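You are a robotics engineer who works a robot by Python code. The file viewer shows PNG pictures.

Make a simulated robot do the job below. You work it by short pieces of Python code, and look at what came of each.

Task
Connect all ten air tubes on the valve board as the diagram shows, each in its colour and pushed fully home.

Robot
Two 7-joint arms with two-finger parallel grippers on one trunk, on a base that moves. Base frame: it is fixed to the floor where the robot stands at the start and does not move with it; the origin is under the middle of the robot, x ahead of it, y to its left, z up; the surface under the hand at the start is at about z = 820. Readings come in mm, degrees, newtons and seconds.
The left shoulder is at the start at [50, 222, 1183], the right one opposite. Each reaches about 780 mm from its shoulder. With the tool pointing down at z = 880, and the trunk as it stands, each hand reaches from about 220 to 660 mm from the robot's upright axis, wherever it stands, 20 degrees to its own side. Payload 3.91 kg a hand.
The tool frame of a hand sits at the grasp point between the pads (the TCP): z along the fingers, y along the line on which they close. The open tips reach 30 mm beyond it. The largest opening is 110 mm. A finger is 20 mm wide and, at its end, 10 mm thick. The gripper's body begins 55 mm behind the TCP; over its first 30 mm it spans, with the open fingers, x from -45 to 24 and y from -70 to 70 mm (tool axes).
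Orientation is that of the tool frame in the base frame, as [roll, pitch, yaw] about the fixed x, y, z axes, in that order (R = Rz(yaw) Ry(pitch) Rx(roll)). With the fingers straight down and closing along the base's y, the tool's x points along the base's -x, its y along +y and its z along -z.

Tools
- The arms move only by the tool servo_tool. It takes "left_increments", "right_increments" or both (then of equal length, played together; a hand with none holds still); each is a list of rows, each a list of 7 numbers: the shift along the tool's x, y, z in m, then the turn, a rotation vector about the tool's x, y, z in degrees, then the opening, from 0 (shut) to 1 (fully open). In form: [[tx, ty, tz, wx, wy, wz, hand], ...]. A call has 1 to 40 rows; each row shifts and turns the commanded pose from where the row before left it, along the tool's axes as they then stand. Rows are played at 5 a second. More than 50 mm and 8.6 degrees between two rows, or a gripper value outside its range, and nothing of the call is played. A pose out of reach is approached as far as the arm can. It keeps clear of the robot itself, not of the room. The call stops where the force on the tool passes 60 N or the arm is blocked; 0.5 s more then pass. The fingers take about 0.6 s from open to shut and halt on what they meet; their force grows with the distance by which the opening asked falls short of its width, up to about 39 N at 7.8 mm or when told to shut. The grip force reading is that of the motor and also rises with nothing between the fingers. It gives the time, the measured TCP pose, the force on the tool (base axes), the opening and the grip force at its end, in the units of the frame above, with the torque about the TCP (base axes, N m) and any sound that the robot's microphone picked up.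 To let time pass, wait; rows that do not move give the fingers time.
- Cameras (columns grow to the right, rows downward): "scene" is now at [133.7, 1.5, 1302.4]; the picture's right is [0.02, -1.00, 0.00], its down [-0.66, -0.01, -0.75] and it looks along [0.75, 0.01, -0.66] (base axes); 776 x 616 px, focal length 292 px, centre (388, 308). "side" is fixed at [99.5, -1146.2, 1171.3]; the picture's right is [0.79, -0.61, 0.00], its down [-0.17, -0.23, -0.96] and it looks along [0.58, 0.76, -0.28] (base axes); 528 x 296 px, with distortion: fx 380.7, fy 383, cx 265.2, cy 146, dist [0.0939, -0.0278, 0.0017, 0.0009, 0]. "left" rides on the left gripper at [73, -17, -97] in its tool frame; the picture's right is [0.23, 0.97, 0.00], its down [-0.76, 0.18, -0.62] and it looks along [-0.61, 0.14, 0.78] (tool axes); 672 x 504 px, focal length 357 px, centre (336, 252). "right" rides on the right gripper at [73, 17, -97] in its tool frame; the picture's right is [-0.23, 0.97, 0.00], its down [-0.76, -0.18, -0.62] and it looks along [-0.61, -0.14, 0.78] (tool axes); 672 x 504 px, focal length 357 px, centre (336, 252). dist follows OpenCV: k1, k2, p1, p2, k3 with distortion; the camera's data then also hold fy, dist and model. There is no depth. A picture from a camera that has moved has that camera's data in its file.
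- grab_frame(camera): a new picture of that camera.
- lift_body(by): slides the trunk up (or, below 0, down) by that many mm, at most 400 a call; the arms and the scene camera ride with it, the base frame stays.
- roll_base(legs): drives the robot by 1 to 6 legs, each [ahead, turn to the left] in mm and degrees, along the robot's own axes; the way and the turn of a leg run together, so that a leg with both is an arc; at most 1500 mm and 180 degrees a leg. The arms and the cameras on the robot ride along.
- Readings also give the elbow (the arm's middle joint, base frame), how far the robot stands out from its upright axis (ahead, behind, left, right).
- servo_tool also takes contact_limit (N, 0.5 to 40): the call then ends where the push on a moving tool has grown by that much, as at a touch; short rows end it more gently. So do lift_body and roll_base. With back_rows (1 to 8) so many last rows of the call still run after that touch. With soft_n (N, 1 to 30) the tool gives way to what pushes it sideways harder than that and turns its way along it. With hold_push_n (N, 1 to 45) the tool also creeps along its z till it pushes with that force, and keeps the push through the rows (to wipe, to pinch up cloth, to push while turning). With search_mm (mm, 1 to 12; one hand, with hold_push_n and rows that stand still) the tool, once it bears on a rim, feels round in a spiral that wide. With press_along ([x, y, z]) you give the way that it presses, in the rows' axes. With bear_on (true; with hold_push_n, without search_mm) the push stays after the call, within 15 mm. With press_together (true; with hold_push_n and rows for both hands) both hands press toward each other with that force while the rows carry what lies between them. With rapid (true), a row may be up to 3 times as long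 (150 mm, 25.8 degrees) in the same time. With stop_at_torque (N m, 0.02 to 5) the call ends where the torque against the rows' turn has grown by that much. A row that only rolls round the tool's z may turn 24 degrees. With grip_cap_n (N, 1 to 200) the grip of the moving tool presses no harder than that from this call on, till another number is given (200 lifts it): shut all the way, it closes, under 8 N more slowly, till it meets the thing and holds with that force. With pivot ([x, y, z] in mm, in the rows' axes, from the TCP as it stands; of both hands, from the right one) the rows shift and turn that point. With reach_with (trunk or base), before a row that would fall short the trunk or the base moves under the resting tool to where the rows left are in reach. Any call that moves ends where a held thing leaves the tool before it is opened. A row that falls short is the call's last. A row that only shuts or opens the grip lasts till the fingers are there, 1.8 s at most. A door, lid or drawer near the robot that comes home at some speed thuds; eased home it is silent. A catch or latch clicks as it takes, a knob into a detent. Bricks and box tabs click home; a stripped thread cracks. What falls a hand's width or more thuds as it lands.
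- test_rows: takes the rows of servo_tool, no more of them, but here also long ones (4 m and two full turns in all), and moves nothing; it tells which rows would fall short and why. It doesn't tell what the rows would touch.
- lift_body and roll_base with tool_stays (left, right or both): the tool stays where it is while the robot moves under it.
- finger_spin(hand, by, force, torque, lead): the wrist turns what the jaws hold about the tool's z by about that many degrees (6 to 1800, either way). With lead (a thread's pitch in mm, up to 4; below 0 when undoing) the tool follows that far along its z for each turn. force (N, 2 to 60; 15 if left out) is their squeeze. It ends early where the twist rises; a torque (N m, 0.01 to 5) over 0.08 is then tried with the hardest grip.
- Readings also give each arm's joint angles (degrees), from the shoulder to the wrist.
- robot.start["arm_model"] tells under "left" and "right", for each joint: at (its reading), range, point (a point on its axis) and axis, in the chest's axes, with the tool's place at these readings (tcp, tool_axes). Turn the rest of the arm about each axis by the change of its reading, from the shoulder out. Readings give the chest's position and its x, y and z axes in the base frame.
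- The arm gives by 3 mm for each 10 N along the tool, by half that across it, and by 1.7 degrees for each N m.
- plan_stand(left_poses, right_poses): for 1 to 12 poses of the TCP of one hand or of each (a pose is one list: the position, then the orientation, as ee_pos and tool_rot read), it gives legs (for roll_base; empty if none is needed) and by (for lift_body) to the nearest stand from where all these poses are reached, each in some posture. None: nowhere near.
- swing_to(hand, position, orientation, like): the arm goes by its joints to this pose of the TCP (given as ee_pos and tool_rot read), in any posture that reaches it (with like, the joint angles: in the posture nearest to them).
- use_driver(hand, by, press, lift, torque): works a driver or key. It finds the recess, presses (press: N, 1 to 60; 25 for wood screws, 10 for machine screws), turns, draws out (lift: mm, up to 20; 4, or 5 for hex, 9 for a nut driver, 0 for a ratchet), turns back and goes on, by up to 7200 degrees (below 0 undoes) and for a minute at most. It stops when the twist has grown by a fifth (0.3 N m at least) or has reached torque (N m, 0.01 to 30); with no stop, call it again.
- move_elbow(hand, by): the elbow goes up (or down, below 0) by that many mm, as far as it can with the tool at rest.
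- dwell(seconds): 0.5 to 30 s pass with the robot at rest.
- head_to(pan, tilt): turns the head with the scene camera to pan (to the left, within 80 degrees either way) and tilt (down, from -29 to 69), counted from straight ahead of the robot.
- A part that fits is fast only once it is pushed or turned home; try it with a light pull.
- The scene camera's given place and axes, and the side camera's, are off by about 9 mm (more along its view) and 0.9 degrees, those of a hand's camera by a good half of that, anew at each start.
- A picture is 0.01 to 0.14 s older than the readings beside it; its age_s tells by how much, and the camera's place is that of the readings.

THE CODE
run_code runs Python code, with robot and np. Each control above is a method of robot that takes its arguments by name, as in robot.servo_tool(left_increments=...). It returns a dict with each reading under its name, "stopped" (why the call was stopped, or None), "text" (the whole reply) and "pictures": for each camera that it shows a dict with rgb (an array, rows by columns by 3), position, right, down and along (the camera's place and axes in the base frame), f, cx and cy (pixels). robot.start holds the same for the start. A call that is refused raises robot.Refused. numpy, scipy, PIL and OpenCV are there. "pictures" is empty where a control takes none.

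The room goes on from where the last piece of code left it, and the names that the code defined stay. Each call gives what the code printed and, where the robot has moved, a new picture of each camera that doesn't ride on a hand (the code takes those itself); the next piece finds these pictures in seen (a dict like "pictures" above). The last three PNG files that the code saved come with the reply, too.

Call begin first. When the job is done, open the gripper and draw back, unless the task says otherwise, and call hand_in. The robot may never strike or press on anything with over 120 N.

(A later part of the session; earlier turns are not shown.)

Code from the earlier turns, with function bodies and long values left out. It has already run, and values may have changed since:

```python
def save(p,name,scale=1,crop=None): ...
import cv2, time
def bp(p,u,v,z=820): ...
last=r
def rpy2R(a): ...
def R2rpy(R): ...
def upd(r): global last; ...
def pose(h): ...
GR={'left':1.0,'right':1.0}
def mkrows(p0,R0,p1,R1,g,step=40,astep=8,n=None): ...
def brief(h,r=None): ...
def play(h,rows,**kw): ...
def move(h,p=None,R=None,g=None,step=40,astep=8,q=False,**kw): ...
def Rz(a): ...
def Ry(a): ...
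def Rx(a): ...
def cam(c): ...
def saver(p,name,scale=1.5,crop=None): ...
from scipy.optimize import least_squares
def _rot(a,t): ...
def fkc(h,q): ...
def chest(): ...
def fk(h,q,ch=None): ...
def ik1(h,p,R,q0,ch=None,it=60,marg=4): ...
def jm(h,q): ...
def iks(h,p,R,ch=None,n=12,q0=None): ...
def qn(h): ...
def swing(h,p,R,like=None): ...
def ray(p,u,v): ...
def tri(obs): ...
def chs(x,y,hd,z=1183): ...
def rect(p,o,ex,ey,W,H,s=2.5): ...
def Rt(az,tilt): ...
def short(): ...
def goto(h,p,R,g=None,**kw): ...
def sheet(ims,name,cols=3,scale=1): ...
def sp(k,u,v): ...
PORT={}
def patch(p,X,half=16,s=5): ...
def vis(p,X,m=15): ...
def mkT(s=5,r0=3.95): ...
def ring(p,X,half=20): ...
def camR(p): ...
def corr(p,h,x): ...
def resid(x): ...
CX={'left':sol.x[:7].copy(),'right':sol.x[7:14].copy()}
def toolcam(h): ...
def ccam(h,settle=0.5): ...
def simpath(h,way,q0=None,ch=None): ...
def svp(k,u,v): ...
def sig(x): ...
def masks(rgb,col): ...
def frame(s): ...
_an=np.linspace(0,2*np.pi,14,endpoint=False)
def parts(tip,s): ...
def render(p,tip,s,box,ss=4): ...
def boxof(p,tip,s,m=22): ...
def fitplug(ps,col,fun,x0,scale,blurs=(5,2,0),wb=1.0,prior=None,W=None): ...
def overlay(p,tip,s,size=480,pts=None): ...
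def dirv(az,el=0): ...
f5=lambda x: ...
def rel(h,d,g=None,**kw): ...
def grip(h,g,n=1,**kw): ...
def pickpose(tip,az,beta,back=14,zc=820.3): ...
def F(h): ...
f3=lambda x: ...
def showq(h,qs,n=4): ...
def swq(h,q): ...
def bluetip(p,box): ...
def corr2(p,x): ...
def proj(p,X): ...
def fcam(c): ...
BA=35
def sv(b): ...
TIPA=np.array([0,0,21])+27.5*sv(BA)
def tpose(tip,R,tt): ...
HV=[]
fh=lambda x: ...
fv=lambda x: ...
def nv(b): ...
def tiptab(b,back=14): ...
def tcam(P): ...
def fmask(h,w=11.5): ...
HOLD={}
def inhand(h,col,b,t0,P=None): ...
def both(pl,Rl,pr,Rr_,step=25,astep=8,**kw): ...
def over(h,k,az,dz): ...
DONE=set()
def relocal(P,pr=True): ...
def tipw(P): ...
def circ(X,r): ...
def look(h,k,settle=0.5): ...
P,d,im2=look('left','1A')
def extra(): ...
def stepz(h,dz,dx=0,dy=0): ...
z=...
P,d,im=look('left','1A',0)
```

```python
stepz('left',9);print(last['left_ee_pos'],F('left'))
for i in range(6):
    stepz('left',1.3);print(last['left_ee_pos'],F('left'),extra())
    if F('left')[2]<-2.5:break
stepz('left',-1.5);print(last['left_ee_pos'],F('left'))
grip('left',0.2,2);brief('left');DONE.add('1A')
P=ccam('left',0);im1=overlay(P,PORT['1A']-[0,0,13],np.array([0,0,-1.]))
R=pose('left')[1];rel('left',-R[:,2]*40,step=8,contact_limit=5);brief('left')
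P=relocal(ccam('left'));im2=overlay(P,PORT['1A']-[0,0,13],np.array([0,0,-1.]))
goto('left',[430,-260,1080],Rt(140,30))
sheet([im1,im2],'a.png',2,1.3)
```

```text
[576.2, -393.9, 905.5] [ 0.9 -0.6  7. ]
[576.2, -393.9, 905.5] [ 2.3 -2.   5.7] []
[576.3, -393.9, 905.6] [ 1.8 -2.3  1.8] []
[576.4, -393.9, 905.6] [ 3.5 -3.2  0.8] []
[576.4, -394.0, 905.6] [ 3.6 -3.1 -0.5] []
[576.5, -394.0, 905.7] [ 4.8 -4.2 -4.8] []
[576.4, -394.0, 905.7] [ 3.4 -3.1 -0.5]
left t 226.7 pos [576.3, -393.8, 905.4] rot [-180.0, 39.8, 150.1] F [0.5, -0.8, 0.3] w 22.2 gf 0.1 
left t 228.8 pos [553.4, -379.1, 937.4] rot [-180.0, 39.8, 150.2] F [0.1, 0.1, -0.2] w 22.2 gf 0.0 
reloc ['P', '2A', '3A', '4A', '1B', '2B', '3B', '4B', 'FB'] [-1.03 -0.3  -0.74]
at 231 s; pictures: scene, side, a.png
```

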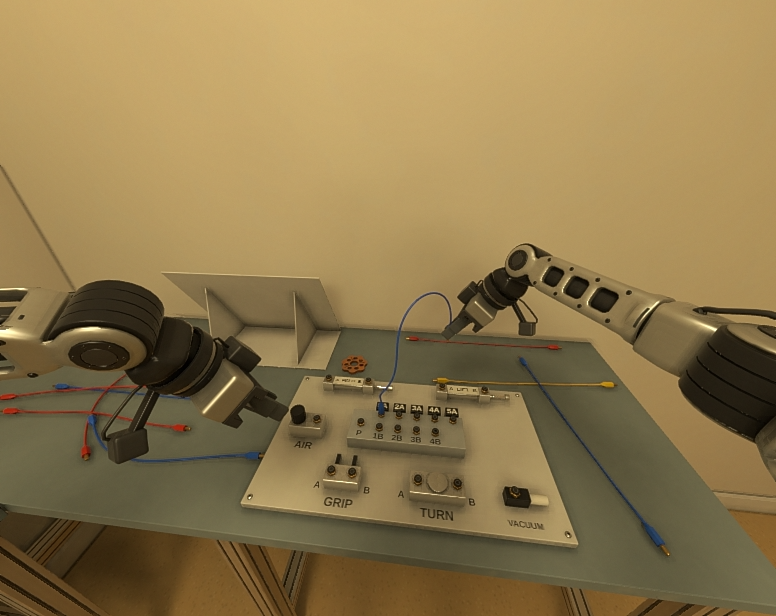

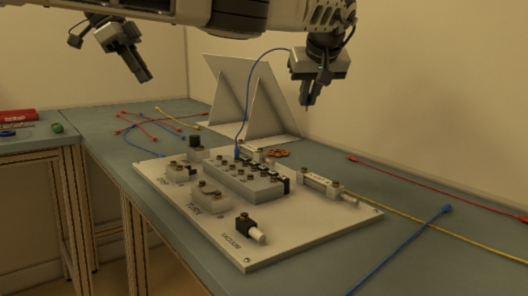

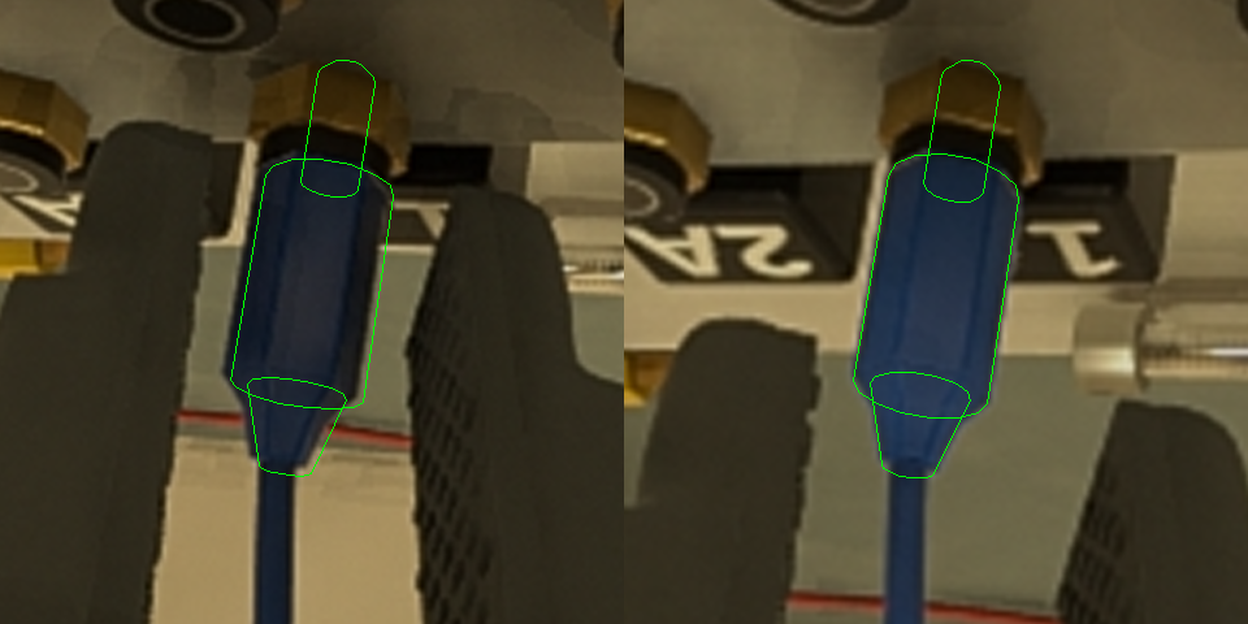

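```python
def align(h,k,az):
    goto(h,*over(h,k,az,14),step=12)
    P,d,im=look(h,k);rel(h,[-d[0],-d[1],4-d[2]]);P,d,im2=look(h,k)
    for it in range(2):
        if np.hypot(d[0],d[1])>0.9: rel(h,[-d[0],-d[1],4-d[2]]);P,d,im2=look(h,k)
    rel(h,[-d[0],-d[1],0]);HOLD[h]['dz']=d[2];HOLD[h]['z0']=last[h+'_ee_pos'][2];HOLD[h]['P']=P
    return im2
def push(h,k,fmax=20):
    z=HOLD[h]['dz'];z0=HOLD[h]['z0'];snap=False;log=[]
    for i in range(24):
        dz=3 if i==0 else 2
        stepz(h,-dz);z-=dz;dep=HOLD[h]['dz']+last[h+'_ee_pos'][2]-z0;f=F(h);ex=extra()
        log.append(f"{z:.0f}/{dep:.1f}:{f[2]:.0f}({np.hypot(f[0],f[1]):.0f})"+(' '+ex[0] if ex else ''))
        if any('snap' in e for e in ex):snap=True
        if last['stopped']:print(last['stopped']);break
        if dep>-3.5 and f[2]>7.5: print('ON RIM?');break
        if f[2]>fmax or np.hypot(f[0],f[1])>12:break
    print(' | '.join(log));HOLD[h]['over']=dep-z
    P,d,im=look(h,k,0);return snap,d,im
def release(h,k,back=40,g=0.2):
    z0=last[h+'_ee_pos'][2];stepz(h,max(0,(F(h)[2]-5)*0.5));log=[]
    for i in range(9):
        stepz(h,1.2);log.append(round(F(h)[2],1))
        if F(h)[2]<-2.2:break
    print('pull',[float(x) for x in log],'rose',round(last[h+'_ee_pos'][2]-z0,1),extra())
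    stepz(h,-1.5);grip(h,g,2);DONE.add(k)
    R=pose(h)[1];rel(h,-R[:,2]*back,step=8,contact_limit=5);brief(h)
    P=relocal(ccam(h));return overlay(P,PORT[k]-[0,0,13],np.array([0,0,-1.]))
print(simpath('right',[over('right','LA',-115,14),over('right','LA',-115,-30)]))
goto('right',*over('right','LA',-115,50),step=15)
im=align('right','LA',-115);save(im,'a.png',1.3);save(HOLD['right']['P'],'b.png',1.5);print(qn('right'))
```

```text
(array([ 68.77,   1.47, -66.8 ,   8.57, 100.31, -58.72, -75.77]), np.float64(6.6), np.float64(0.001))
reloc ['2A', '3A', 'LA'] [-0.48  0.    0.7 ]
right LA tip-port [-0.75 -0.53 15.67] axis [-0.  0. -1.] F [ 0.   0.5 -0.4]
reloc ['2A', '3A', '4A', 'LA'] [ 0.89 -0.2   0.02]
right LA tip-port [-0.26  0.5   3.67] axis [-0.  0. -1.] F [ 0.5 -0.3  0.3]
[ 71.   11.5 -77.4  29.1 104.8 -58.  -62.5]
at 236 s; pictures: scene, side, a.png, b.png
```

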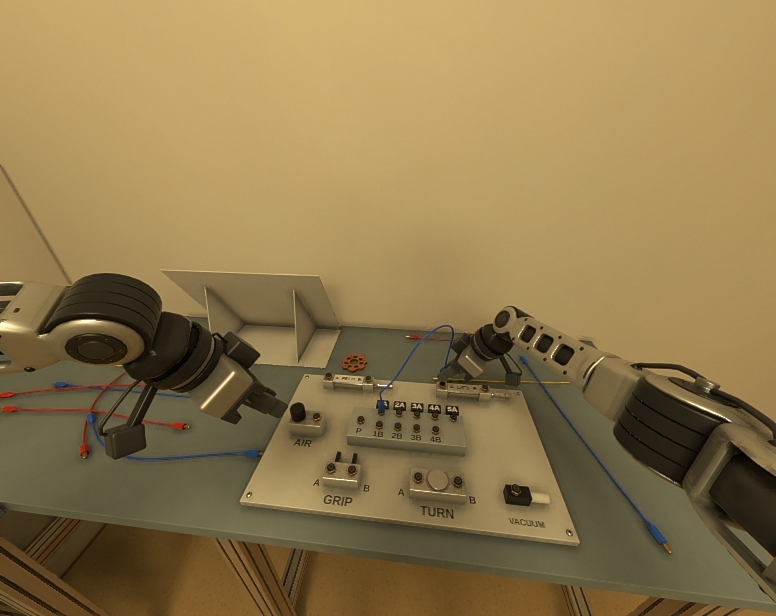

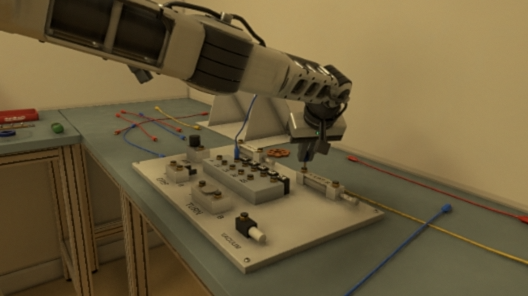

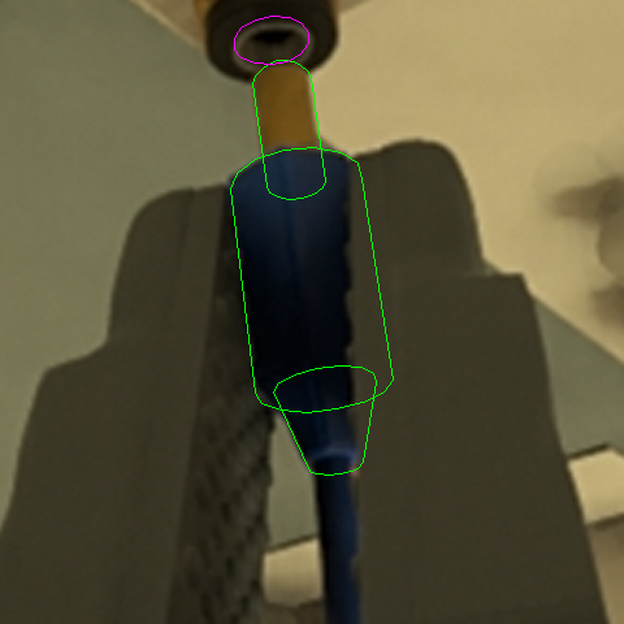

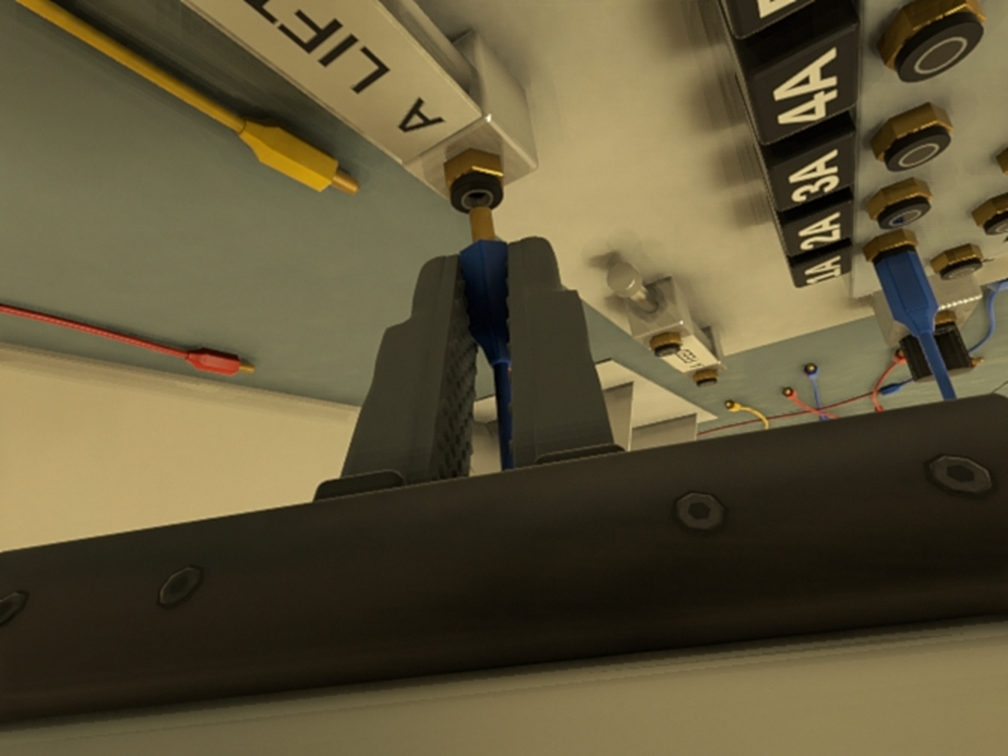

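```python
rel('right',[0,0,15]);upd(robot.lift_body(by=-80,tool_stays='both'));print(qn('right'),last['chest position'])
im=align('right','LA',-115)
snap,d,im2=push('right','LA');print(snap)
sheet([im,im2],'a.png',2,1.3)
```

```text
[ 80.1  19.  -80.8  44.3 105.3 -62.7 -49.8] [40.7, -432.4, 1150.2]
reloc ['2A', '3A', 'LA'] [0.49 0.18 0.51]
right LA tip-port [-0.25 -0.96 15.02] axis [ 0. -0. -1.] F [ 0.3 -0.2  0. ]
reloc ['2A', '3A', '4A', 'LA'] [-0.63 -0.9  -0.4 ]
right LA tip-port [0.79 0.71 3.61] axis [ 0.  0. -1.] F [0.4 0.3 0.2]
reloc ['2A', '3A', '4A', 'LA'] [-0.35 -0.75  0.4 ]
right LA tip-port [-0.23 -0.48  4.61] axis [ 0.  0. -1.] F [ 0.4 -0.3  0.6]
2/1.9:-0(1) | -0/1.2:1(1) | -2/-0.8:1(2) | -4/-1.3:3(4) | -6/-2.6:5(4) | -8/-4.7:4(4) | -10/-4.9:7(4) | -12/-6.5:8(4) | -14/-6.7:11(5) | -16/-11.0:9(1) heard: snap | -18/-10.9:11(3) | -20/-10.9:14(4) | -22/-10.9:17(8) | -24/-10.9:20(9) | -26/-11.0:22(6)
reloc ['3A', '4A'] [-0.12  0.38  0.92]
right LA tip-port [ -0.4   -0.17 -11.52] axis [ 0.01  0.01 -1.  ] F [-5.4 -3.1 21.6]
True
at 252 s; pictures: scene, side, a.png
```

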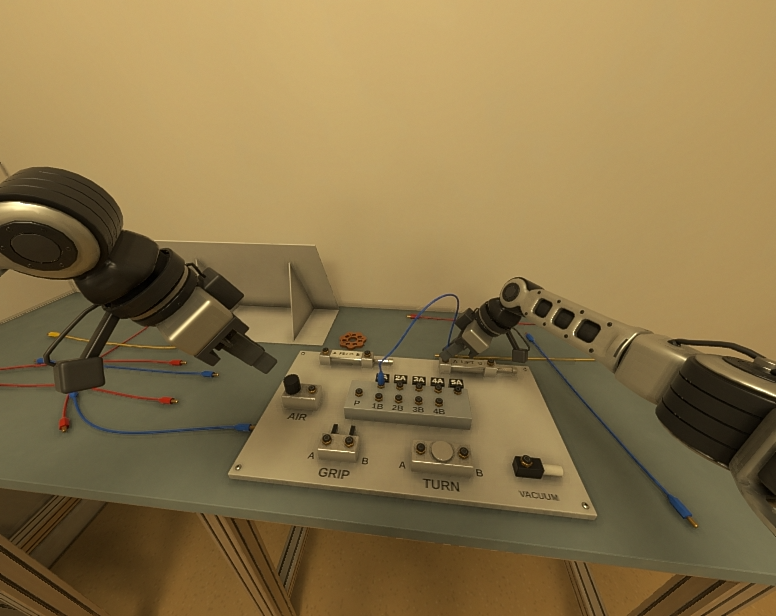

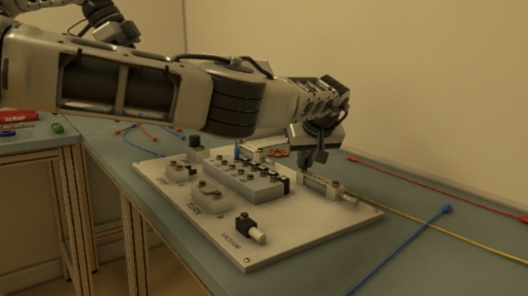

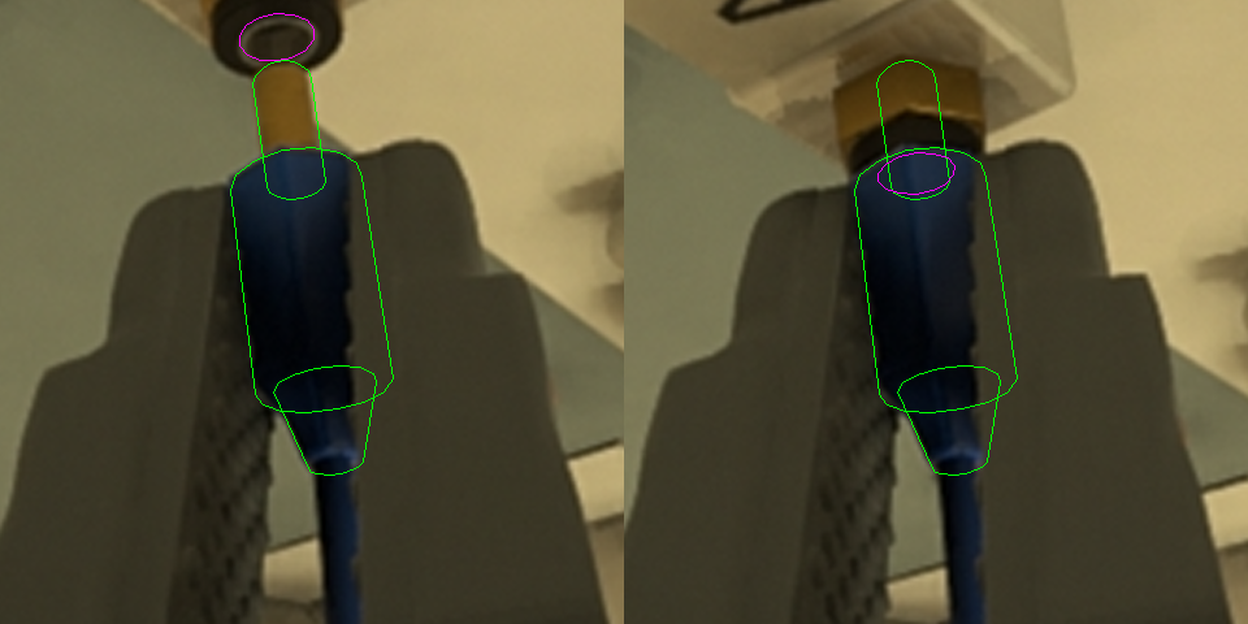

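```python
im=release('right','LA');save(im,'a.png',1.3)
rel('right',[-40,-80,60]);goto('right',[450,-750,1100],Rt(-110,25))
upd(robot.dwell(seconds=4));upd(robot.head_to(pan=15,tilt=40))
```

```text
pull [7.4, 5.5, 4.3, 3.6, 2.5, -2.5] rose 0.2 []
right t 260.5 pos [671.3, -576.0, 933.5] rot [-179.9, 35.1, -115.1] F [-0.1, -0.1, 0.0] w 21.9 gf 0.1 
reloc ['2A', '3A', '4A', '2B'] [-1.25 -0.82 -0.49]
at 269 s; pictures: scene, side, a.png
```

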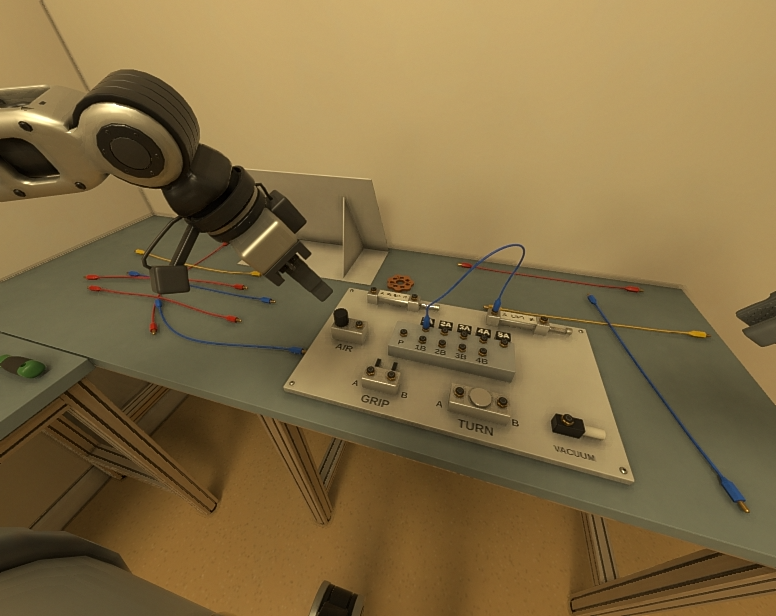

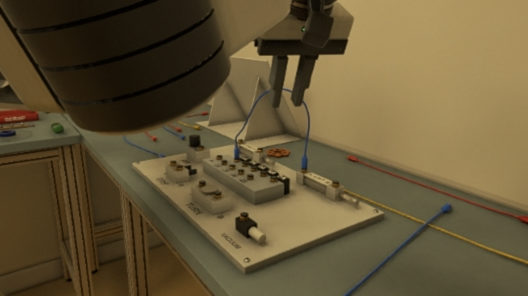

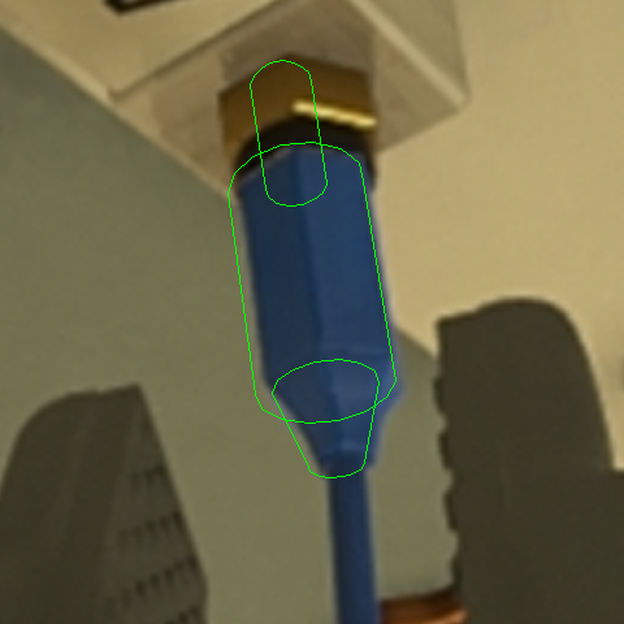

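```python
def slerpway(az0,t0,az1,t1,p0,p1,n=4):
    return [(np.array(p0)+(np.array(p1)-np.array(p0,float))*i/n,Rt(az0+(az1-az0)*i/n,t0+(t1-t0)*i/n)) for i in range(1,n+1)]
def follow(h,way,step=35,astep=8,test=True,**kw):
    p0,R0=pose(h);rows=[]
    for p1,R1 in way: rows+=mkrows(p0,R0,p1,R1,GR[h],step,astep);p0,R0=np.array(p1,float),R1
    if test:
        t=robot.test_rows(**{h+'_increments':rows[:40]})['text']
        if 'fall short' in t: print('NOT MOVED',t);return False
    for i in range(0,len(rows),40):
        r=upd(robot.servo_tool(**{h+'_increments':rows[i:i+40]},**kw))
        if r['stopped'] or short(): print(r['stopped'],short());return False
    return True
ZP=825.6
f3=lambda x:(np.array([x[0],x[1],ZP]),dirv(x[2]))
def hover(h,col,x,b=40,dz=45,blurs=(10,4,1.5,0),g=0.28):
    p,R=pickpose([x[0],x[1],0],x[2],b);goto(h,p+[0,0,dz],R,g=g);P=ccam(h)
    x,sc=fitplug([P],col,f3,x,[4,4,6],blurs=blurs);print('plug',x,sc);return x,P
def takeup(h,col,x,b=40):
    x,P=hover(h,col,x,b,dz=16,blurs=(3,0))
    p,R=pickpose([x[0],x[1],0],x[2],b)
    rel(h,p+[0,0,4]-P['tp'])
    r=rel(h,[0,0,-9],step=1,contact_limit=3);print('touch',bool(r['stopped']),(pose(h)[0]+pose(h)[1]@[-10,0,30]))
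    rel(h,[0,0,0.5]);grip(h,0);brief(h)
    rel(h,[0,0,25],step=10)
    return inhand(h,col,b,tiptab(b))
Sc=corr2(seen['scene'],CX['scene']);print(bp(Sc,304,352,ZP),bp(Sc,280,350,ZP))
x=np.array([517,-167,-100.]);p,R=pickpose([x[0],x[1],0],x[2],40)
way=slerpway(140,30,260,-50,pose('left')[0],p+[0,0,120])
print(simpath('left',way+[(p,R)]))
if follow('left',way):
    x,P=hover('left','blue',x);sheet([overlay(P,*f3(x))],'a.png',1);save(P,'b.png',1.5);print(qn('left'))
```

```text
[ 509.59 -167.08  825.6 ] [ 503.09 -116.    825.6 ]
(array([ 62.27,  54.19, -79.64,  54.62, 133.78, -83.45,  70.25]), np.float64(14.5), np.float64(0.0))
plug [ 514.29 -174.62  -89.01] 0.52
[  80.6   58.4 -102.7   61.5  146.2  -80.7   71. ]
at 275 s; pictures: scene, side, a.png, b.png
```

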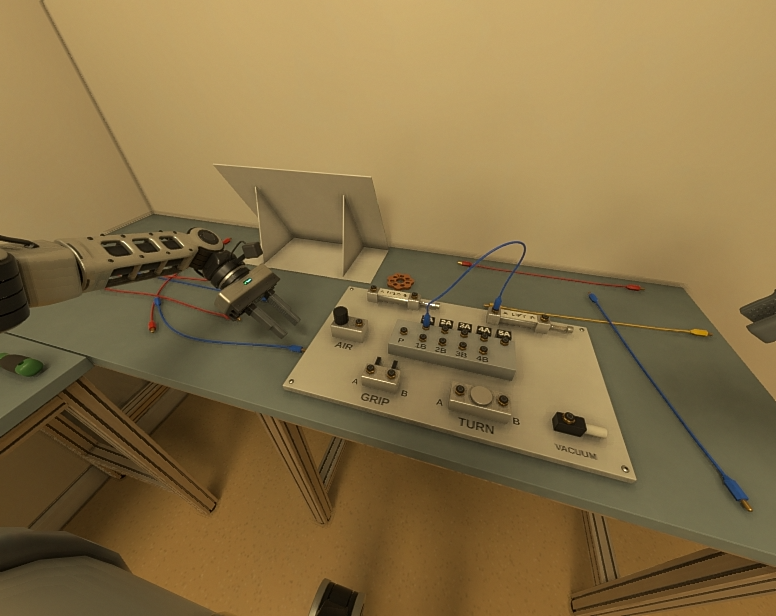

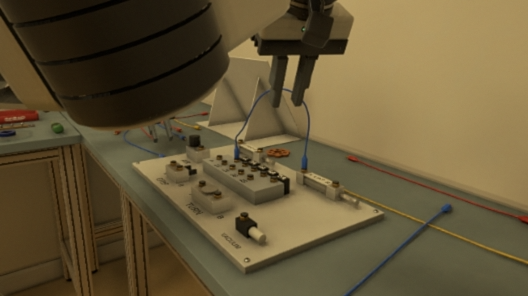

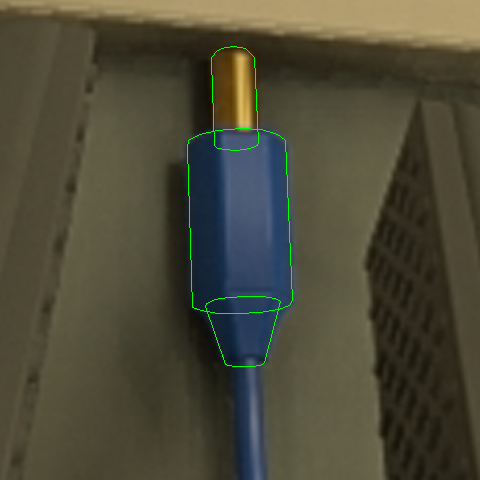

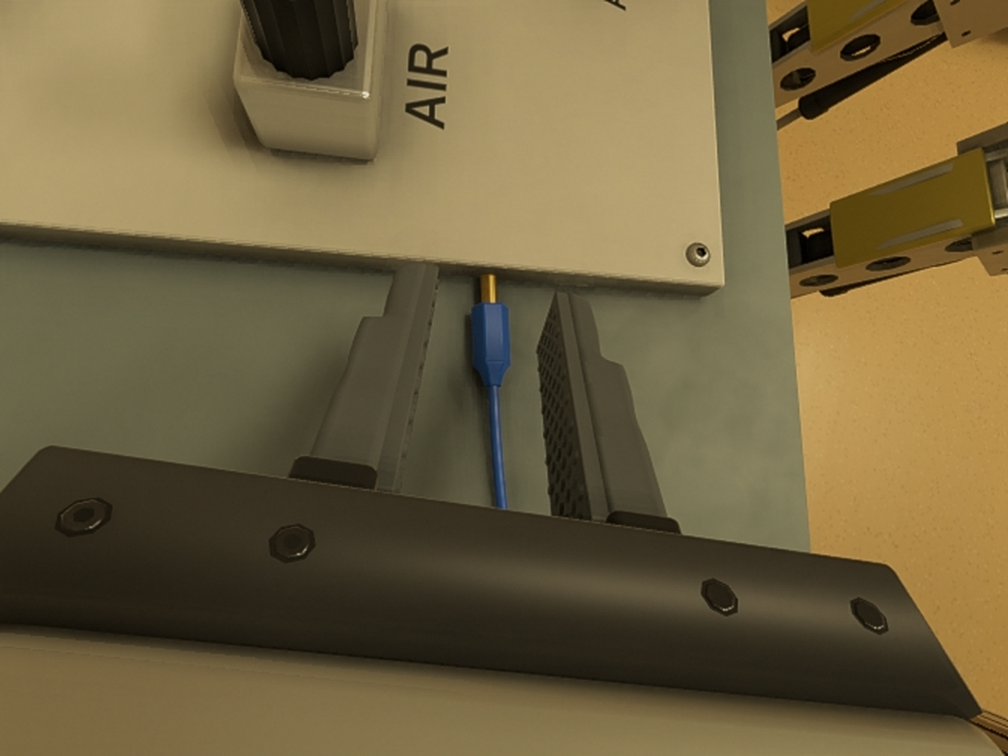

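```python
def pickpose(tip,az,beta,back=13,zc=820.3):
    R=Rt(az,-(90-beta));c=np.array(tip,float)-dirv(az)*(13+back);c[2]=zc
    return c-R@[-10,0,30],R
def tiptab(b,back=13): return np.array([-10,0,30])+5.5*nv(b)+(13+back)*sv(b)
im=takeup('left','blue',x,35);save(im,'a.png')
p,R=pose('left')
ok=follow('left',[(p+[0,0,150],R),(np.array([500,-150,1290]),R)],step=20)
upd(robot.lift_body(by=70));print(qn('left'))
way=slerpway(270,-55,118,0,pose('left')[0],[440,-340,1400],5)
print(simpath('left',way))
```

```text
plug [ 514.77 -174.9   -88.6 ] 0.52
touch True [ 513.61 -151.03  819.  ]
left t 279.4 pos [513.0, -131.8, 844.9] rot [-179.8, -55.0, -88.8] F [0.4, -0.3, 0.8] w 12.5 gf 39.3 
left inhand [-1.05 -0.84] 0.17 tip [ 8.82 -0.84 47.28]
[ 112.9   57.6  -73.3   64.1  141.3 -103.7  126.8]
(array([ 147.4 ,   16.85, -109.8 ,   63.47,  139.9 , -113.7 ,  -12.2 ]), np.float64(1.0), np.float64(0.184))
at 287 s; pictures: scene, side, a.png
```

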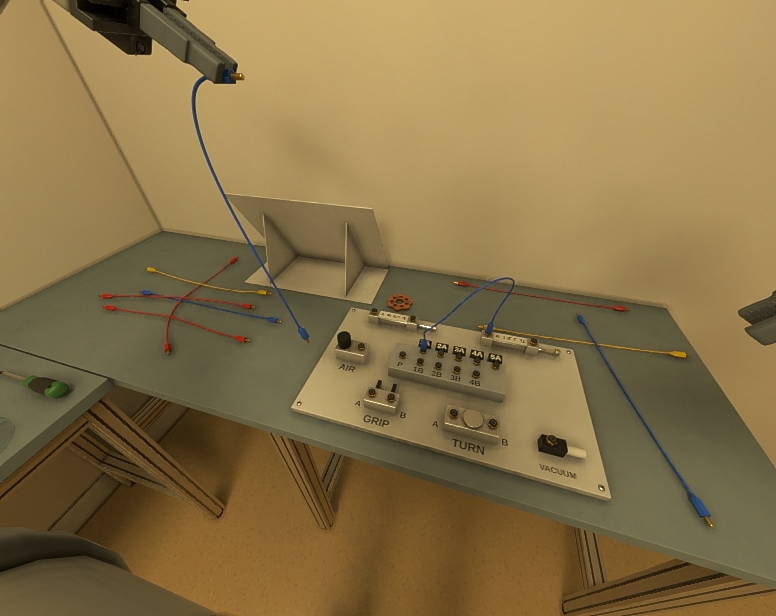

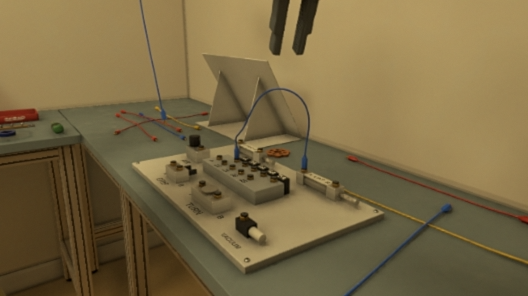

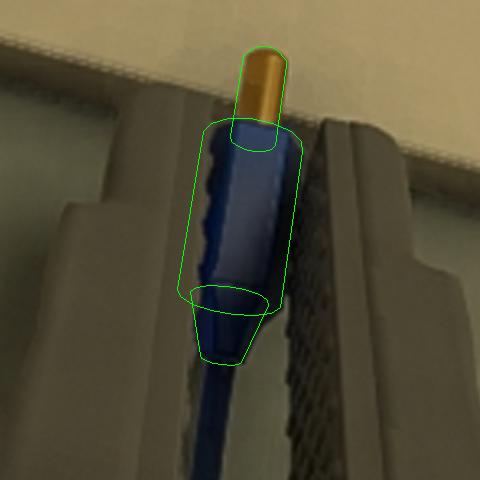

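```python
def wayof(L):
    w=[]
    for a,b in zip(L[:-1],L[1:]): w+=slerpway(a[1],a[2],b[1],b[2],a[0],b[0],3)
    return w
p=pose('left')[0]
C=[[(p,270,-55),([480,-200,1300],262,-10),([450,-240,1310],215,10),([450,-300,1350],160,12),([440,-340,1390],118,12)],
   [(p,270,-55),([480,-200,1280],255,-20),([440,-240,1290],200,5),([440,-300,1330],150,12),([440,-340,1390],118,12)],
   [(p,270,-55),([470,-220,1300],270,0),([440,-240,1300],225,15),([440,-300,1330],160,15),([440,-340,1390],118,15)]]
for L in C: print(simpath('left',wayof(L)))
for L in C:
    p0,R0=pose('left');rows=[]
    for p1,R1 in wayof(L): rows+=mkrows(p0,R0,p1,R1,0,45,8.4);p0,R0=np.array(p1,float),R1
    print(len(rows),robot.test_rows(left_increments=rows[:40])['text'])
```

```text
(array([ 134.09,   27.31,  -84.16,   74.93,  125.82, -110.52,    0.68]), np.float64(1.0), np.float64(0.0))
(array([ 134.1 ,   27.31,  -84.18,   74.93,  125.83, -110.51,    0.67]), np.float64(2.0), np.float64(0.0))
(array([ 132.84,   29.09,  -81.87,   77.1 ,  124.86, -108.55,    1.76]), np.float64(1.0), np.float64(0.0))
30 every row is in reach
30 every row is in reach
30 every row is in reach
at 291 s; pictures: scene, side
```

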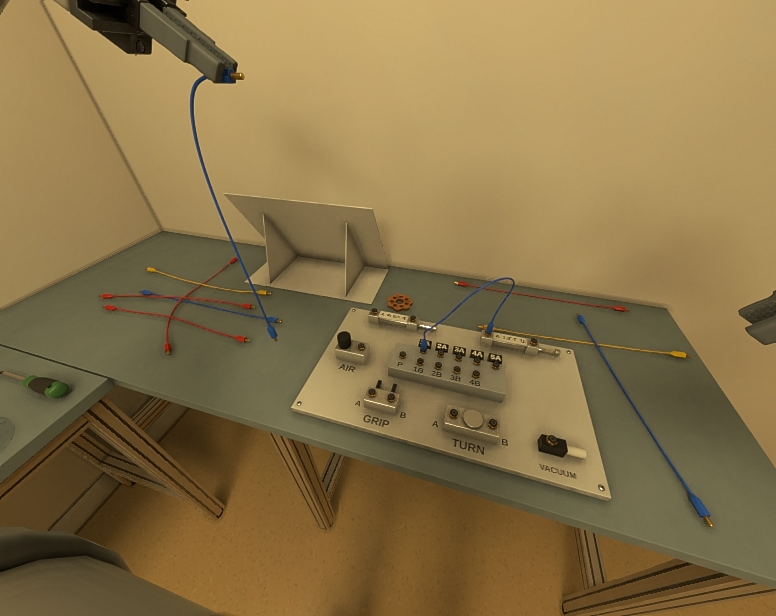

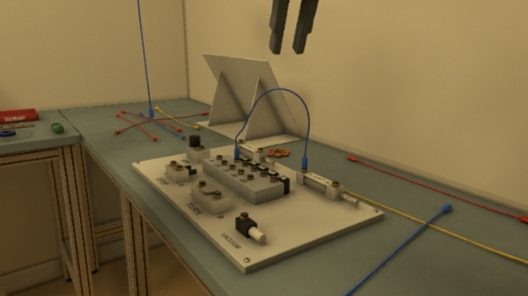

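```python
def hangguess(h):
    p,R=pose(h);t=p+R@HOLD[h]['tip'];u=-R[:,0].copy();u[2]=0;u/=np.linalg.norm(u);return t+u*75+[0,0,-362]
def findhang(p,col,Xg,rad):
    B,_=masks(p['rgb'],col);uv=proj(p,Xg+[0,0,24]);m=(B>0.5).astype(np.uint8)
    dt=cv2.distanceTransform(m,cv2.DIST_L2,5);dt=cv2.GaussianBlur(dt,(0,0),2)
    yy,xx=np.mgrid[:m.shape[0],:m.shape[1]];dt[np.hypot(xx-uv[0],yy-uv[1])>rad]=0
    v,u=np.unravel_index(dt.argmax(),dt.shape);return u,v,dt.max()
def seehang(h,col,Xg,azs,dist=105):
    V=[];ob=[]
    for az in azs:
        R=Rt(az,25);goto(h,tpose(Xg,R,[14,0,dist]),R,g=0.8);P=ccam(h);V.append(P);u,v,d=findhang(P,col,Xg,95);ob.append((P,u,v))
    X,e=tri(ob);X=X-[0,0,24];print('rough',X,e,'guess',Xg)
    x,sc=fitplug(V,col,fv,X,[3,3,3],blurs=(5,2,0));print('hang',x,sc);return x,V
L=C[0][:-1]+[([435,-340,1390],110,10)]
print(follow('left',wayof(L),step=45,astep=8.4));print(qn('left'))
upd(robot.dwell(seconds=7));upd(robot.head_to(pan=5,tilt=30))
Xg=hangguess('left');print(Xg)
Sc=fcam('scene');print(proj(Sc,Xg))
```

```text
True
[ 136.4   26.7  -87.7   74.   129.4 -111.2   -8.1]
[ 457.83 -410.13  979.9 ]
[377.16 426.69]
at 308 s; pictures: scene, side
```

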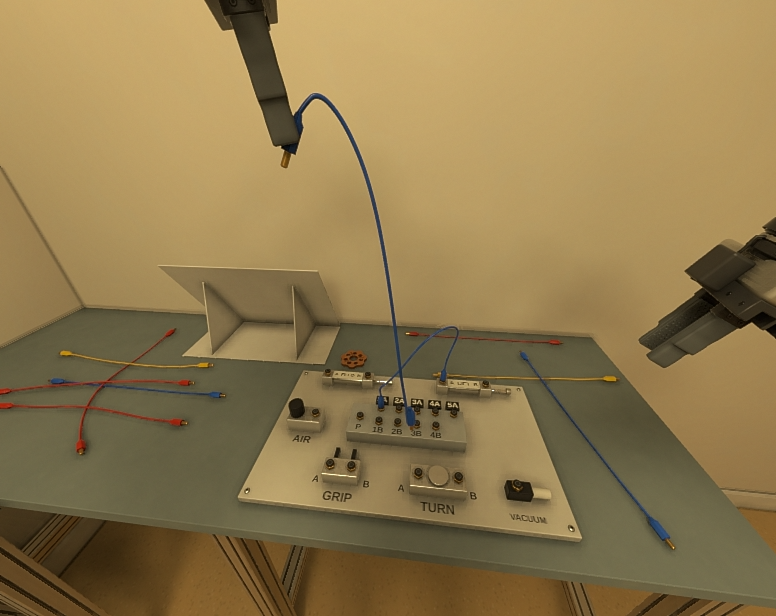

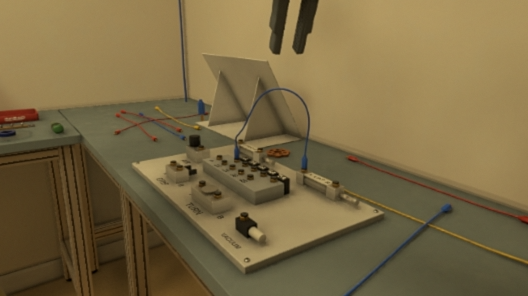

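```python
a=seen['side']['rgb'][0:180,140:340];b=seen['scene']['rgb'][280:460,320:520]
upd(robot.dwell(seconds=5));Sc=fcam('scene');Sd=fcam('side')
sheet([a,b,Sd['rgb'][0:180,140:340],Sc['rgb'][280:460,320:520]],'a.png',2,3.5)
```

```text
at 317 s; pictures: scene, side, a.png
```

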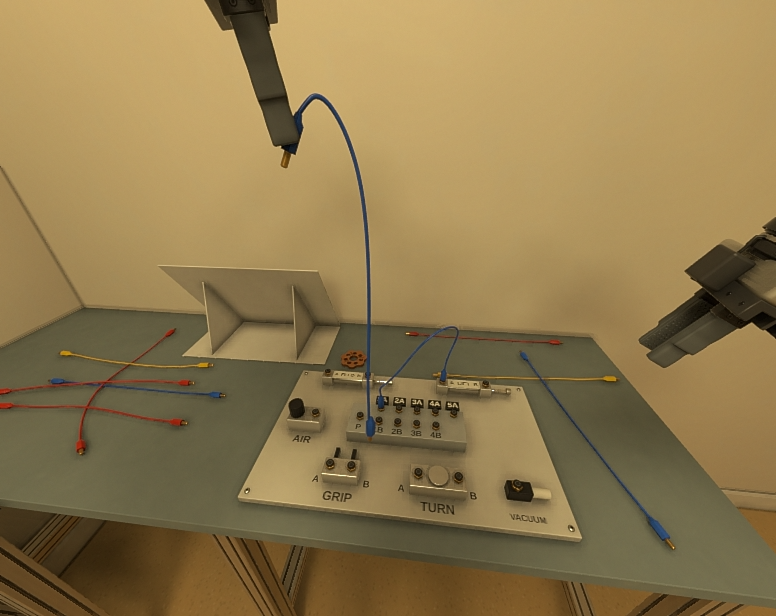

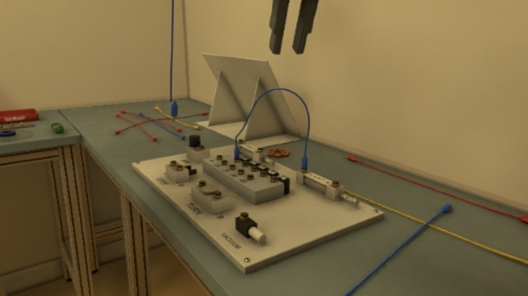

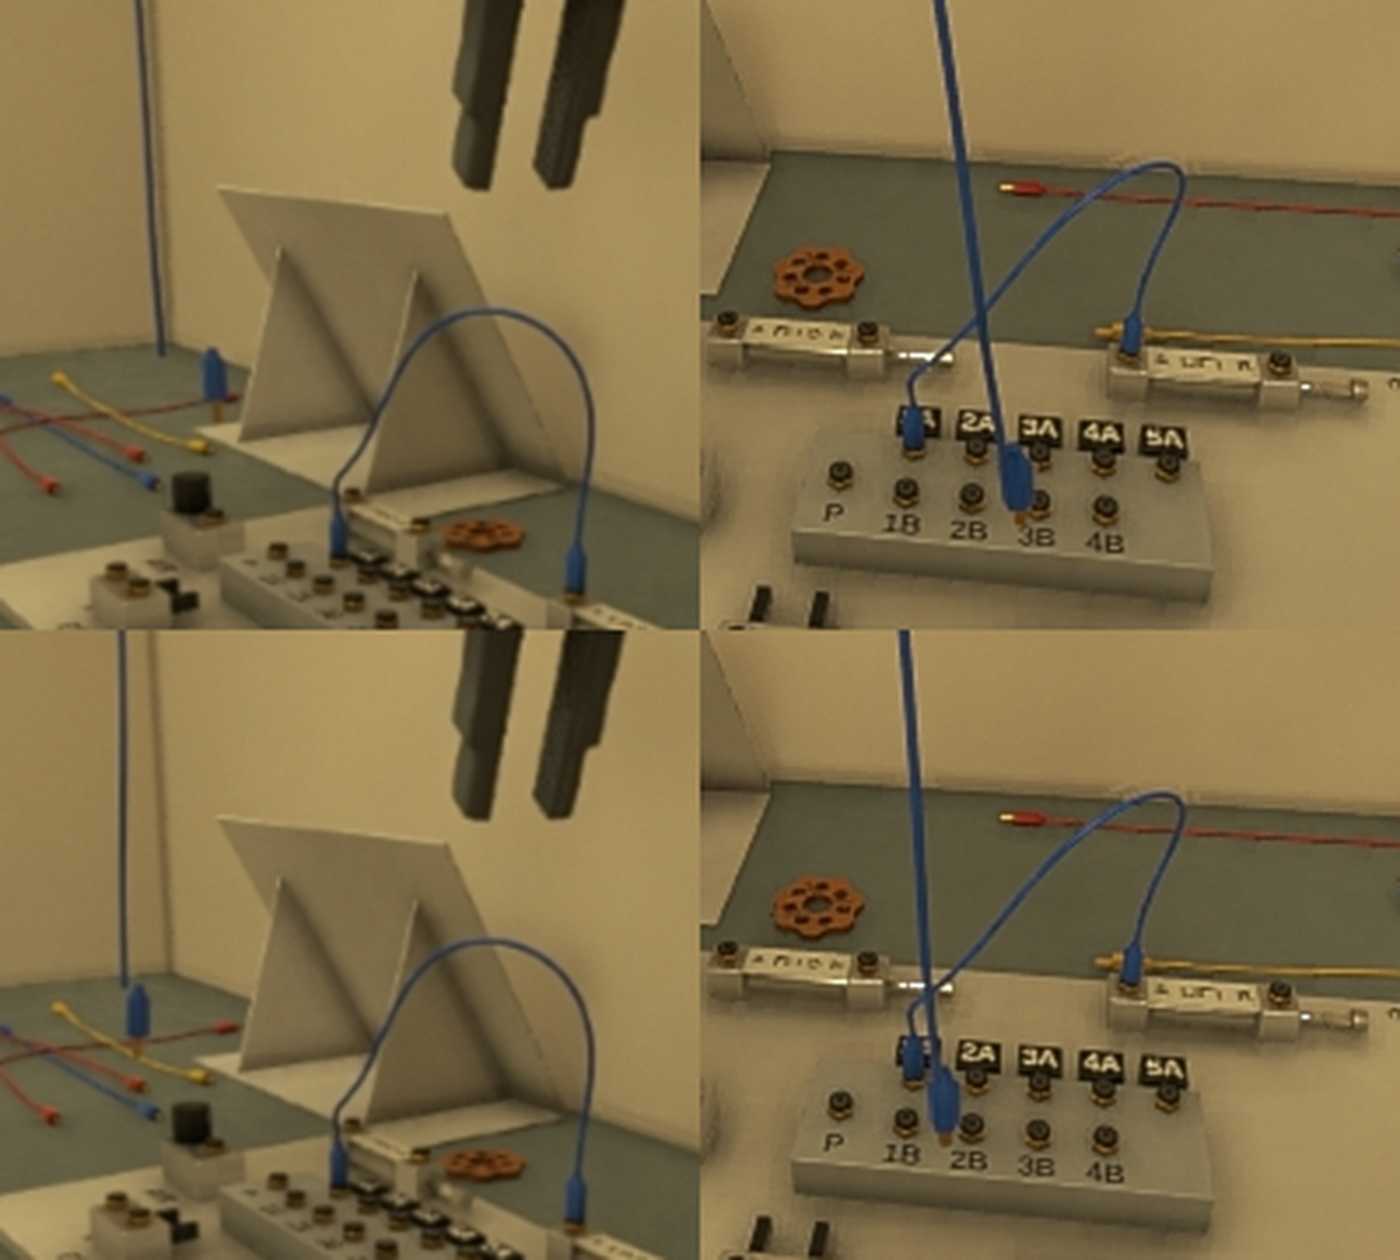

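```python
def track(col,Xg,n=14,dt=0.5):
    out=[]
    for i in range(n):
        upd(robot.dwell(seconds=dt));a=fcam('scene');u,v,d=findhang(a,col,Xg,60);out.append((last['time'],int(u),int(v)))
    return out
print(track('blue',Xg,24))
```

```text
[(321.4, 383, 401), (322.1, 382, 402), (322.6, 382, 402), (323.1, 381, 403), (323.7, 381, 403), (324.2, 381, 403), (324.7, 381, 403), (325.2, 381, 403), (325.7, 381, 403), (326.2, 381, 403), (326.7, 381, 403), (327.2, 381, 403), (327.7, 381, 403), (328.2, 381, 403), (328.8, 381, 403), (329.3, 381, 403), (329.8, 381, 403), (330.3, 381, 403), (330.8, 381, 403), (331.3, 381, 403), (331.8, 381, 403), (332.3, 381, 403), (332.8, 381, 403), (333.4, 381, 403)]
at 333 s; pictures: scene, side
```

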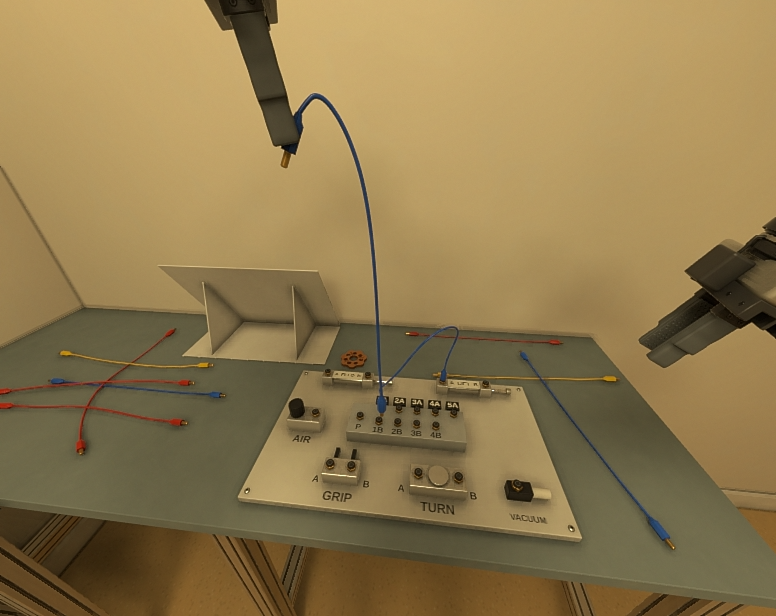

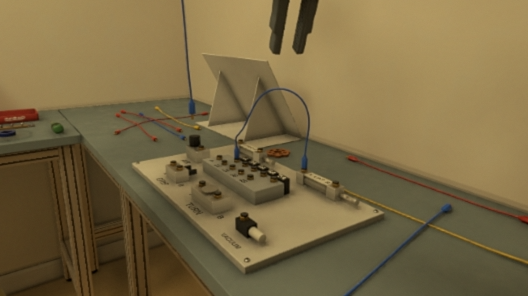

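```python
def catch(h,col,Xh,az):
    R=Rt(az,BA)
    goto(h,tpose(Xh,R,TIPA)+dirv(az)*30+[0,0,10],R,g=0.4)
    goto(h,tpose(Xh,R,TIPA),R,step=10)
    for it in range(3):
        P=ccam(h,0.7)
        x,sc=fitplug([P],col,fv,Xh,[1,1,1],blurs=(3,1,0));tt=P['tR'].T@(x-P['tp']);print('in fingers',tt,sc);Xh=x
        d=P['tR']@(tt-TIPA)
        if np.linalg.norm(d)<2.2 or it==2:break
        rel(h,d*0.8)
    im=overlay(P,*fv(x))
    grip(h,0.18);grip(h,0);brief(h);tt[1]=0
    return im,inhand(h,col,BA,tt)
Xg,e=tri([(corr2(seen['scene'],CX['scene']),381,413),(corr2(seen['side'],CX['side']),192,117)]);print(Xg,e)
goto('right',[450,-600,1100],Rt(-120,25),g=0.8)
Xh,V=seehang('right','blue',Xg,(-140,-75),95)
sheet([overlay(p,*fv(Xh)) for p in V],'a.png',2)
```

```text
[ 474.09 -415.12  992.67] [0.6, 0.6]
rough [ 474.89 -416.01  990.79] [0.3, 0.3] guess [ 474.09 -415.12  992.67]
hang [ 475.25 -415.74  986.54] 0.38
at 340 s; pictures: scene, side, a.png
```

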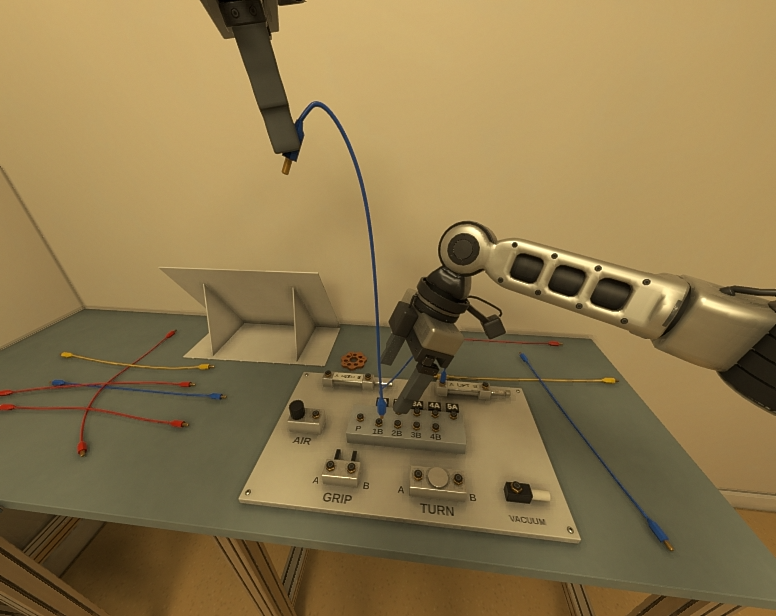

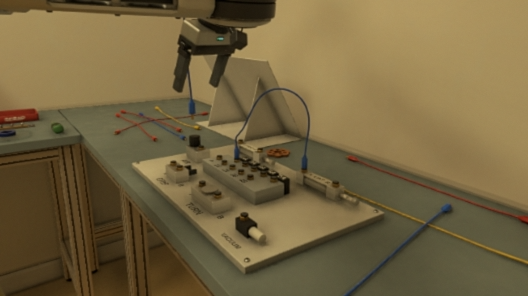

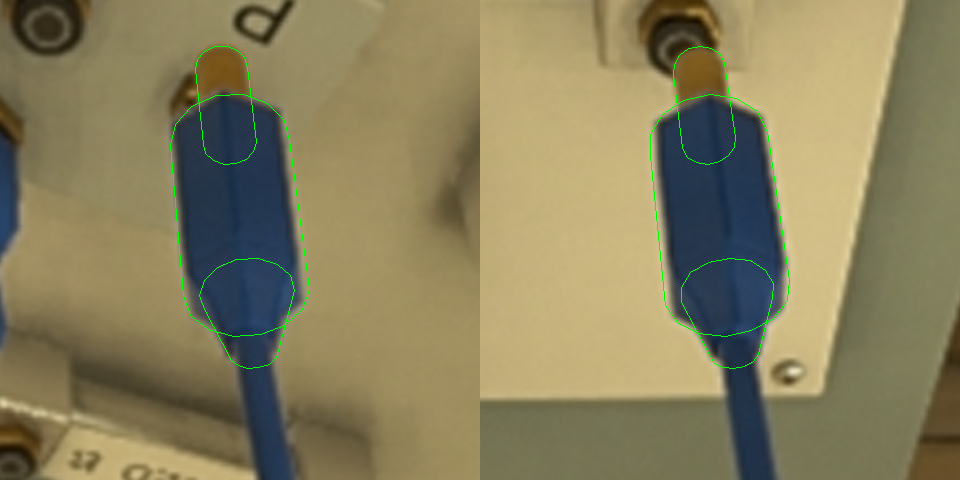

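```python
ROLL=[None];DIM=[6.93,35,5,43]
def parts(tip,s):
    s,a,b=frame(s);c=np.outer(np.cos(_an),a)+np.outer(np.sin(_an),b)
    def seg(*L,c=c): return np.vstack([tip-s*d+c*r for d,r in L])
    if ROLL[0] is None: body=seg((13,6.65),(DIM[1],6.65))
    else:
        an=np.radians(ROLL[0]+60*np.arange(6));body=seg((13,DIM[0]),(DIM[1],DIM[0]),c=np.outer(np.cos(an),a)+np.outer(np.sin(an),b))
    return [seg((0,2.1),(1,3),(13,3)),body,seg((DIM[1],DIM[2]),(DIM[3],2.6)),seg((DIM[3],2),(52,2))]
def fvr(x): ROLL[0]=x[3];return x[:3],np.array([0,0,-1.])
def fithex(V,col,X):
    best=None
    for r0 in(0,20,40):
        x,sc=fitplug(V,col,fvr,[*X,r0],[1.5,1.5,1.5,15],blurs=(1,0))
        c=0
        for p in V:
            box=boxof(p,*fvr(x),m=8);B,S=masks(p['rgb'][box[1]:box[3],box[0]:box[2]],col);b,st=render(p,*fvr(x),box);c+=(b*(B-0.45)).sum()+(st*(S-0.35)).sum()
        if best is None or c>best[0]:best=(c,x,sc)
    ROLL[0]=None;return best[1],best[2]
for vv in([V[0]],[V[1]],V,[HV[0]],[HV[1]],HV):
    x,sc=fithex(vv,'blue',Xh if vv[0] is V[0] or vv[0] is V[1] else np.array([446.5,-418.9,991.6]));print(x,sc)
x,sc=fithex(V,'blue',Xh);sheet([overlay(p,*fvr(x)) for p in V],'a.png',2);ROLL[0]=None
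```

```text
[ 480.4  -412.87  979.84   -2.07] 0.48
[ 474.42 -410.11  980.68   55.06] 0.47
[ 475.19 -415.77  986.57   -3.82] 0.42
[ 450.88 -417.16  988.01   14.7 ] 0.47
[ 446.16 -415.36  986.39   12.2 ] 0.47
[ 446.35 -419.06  991.55   10.76] 0.43
at 340 s; pictures: a.png
```

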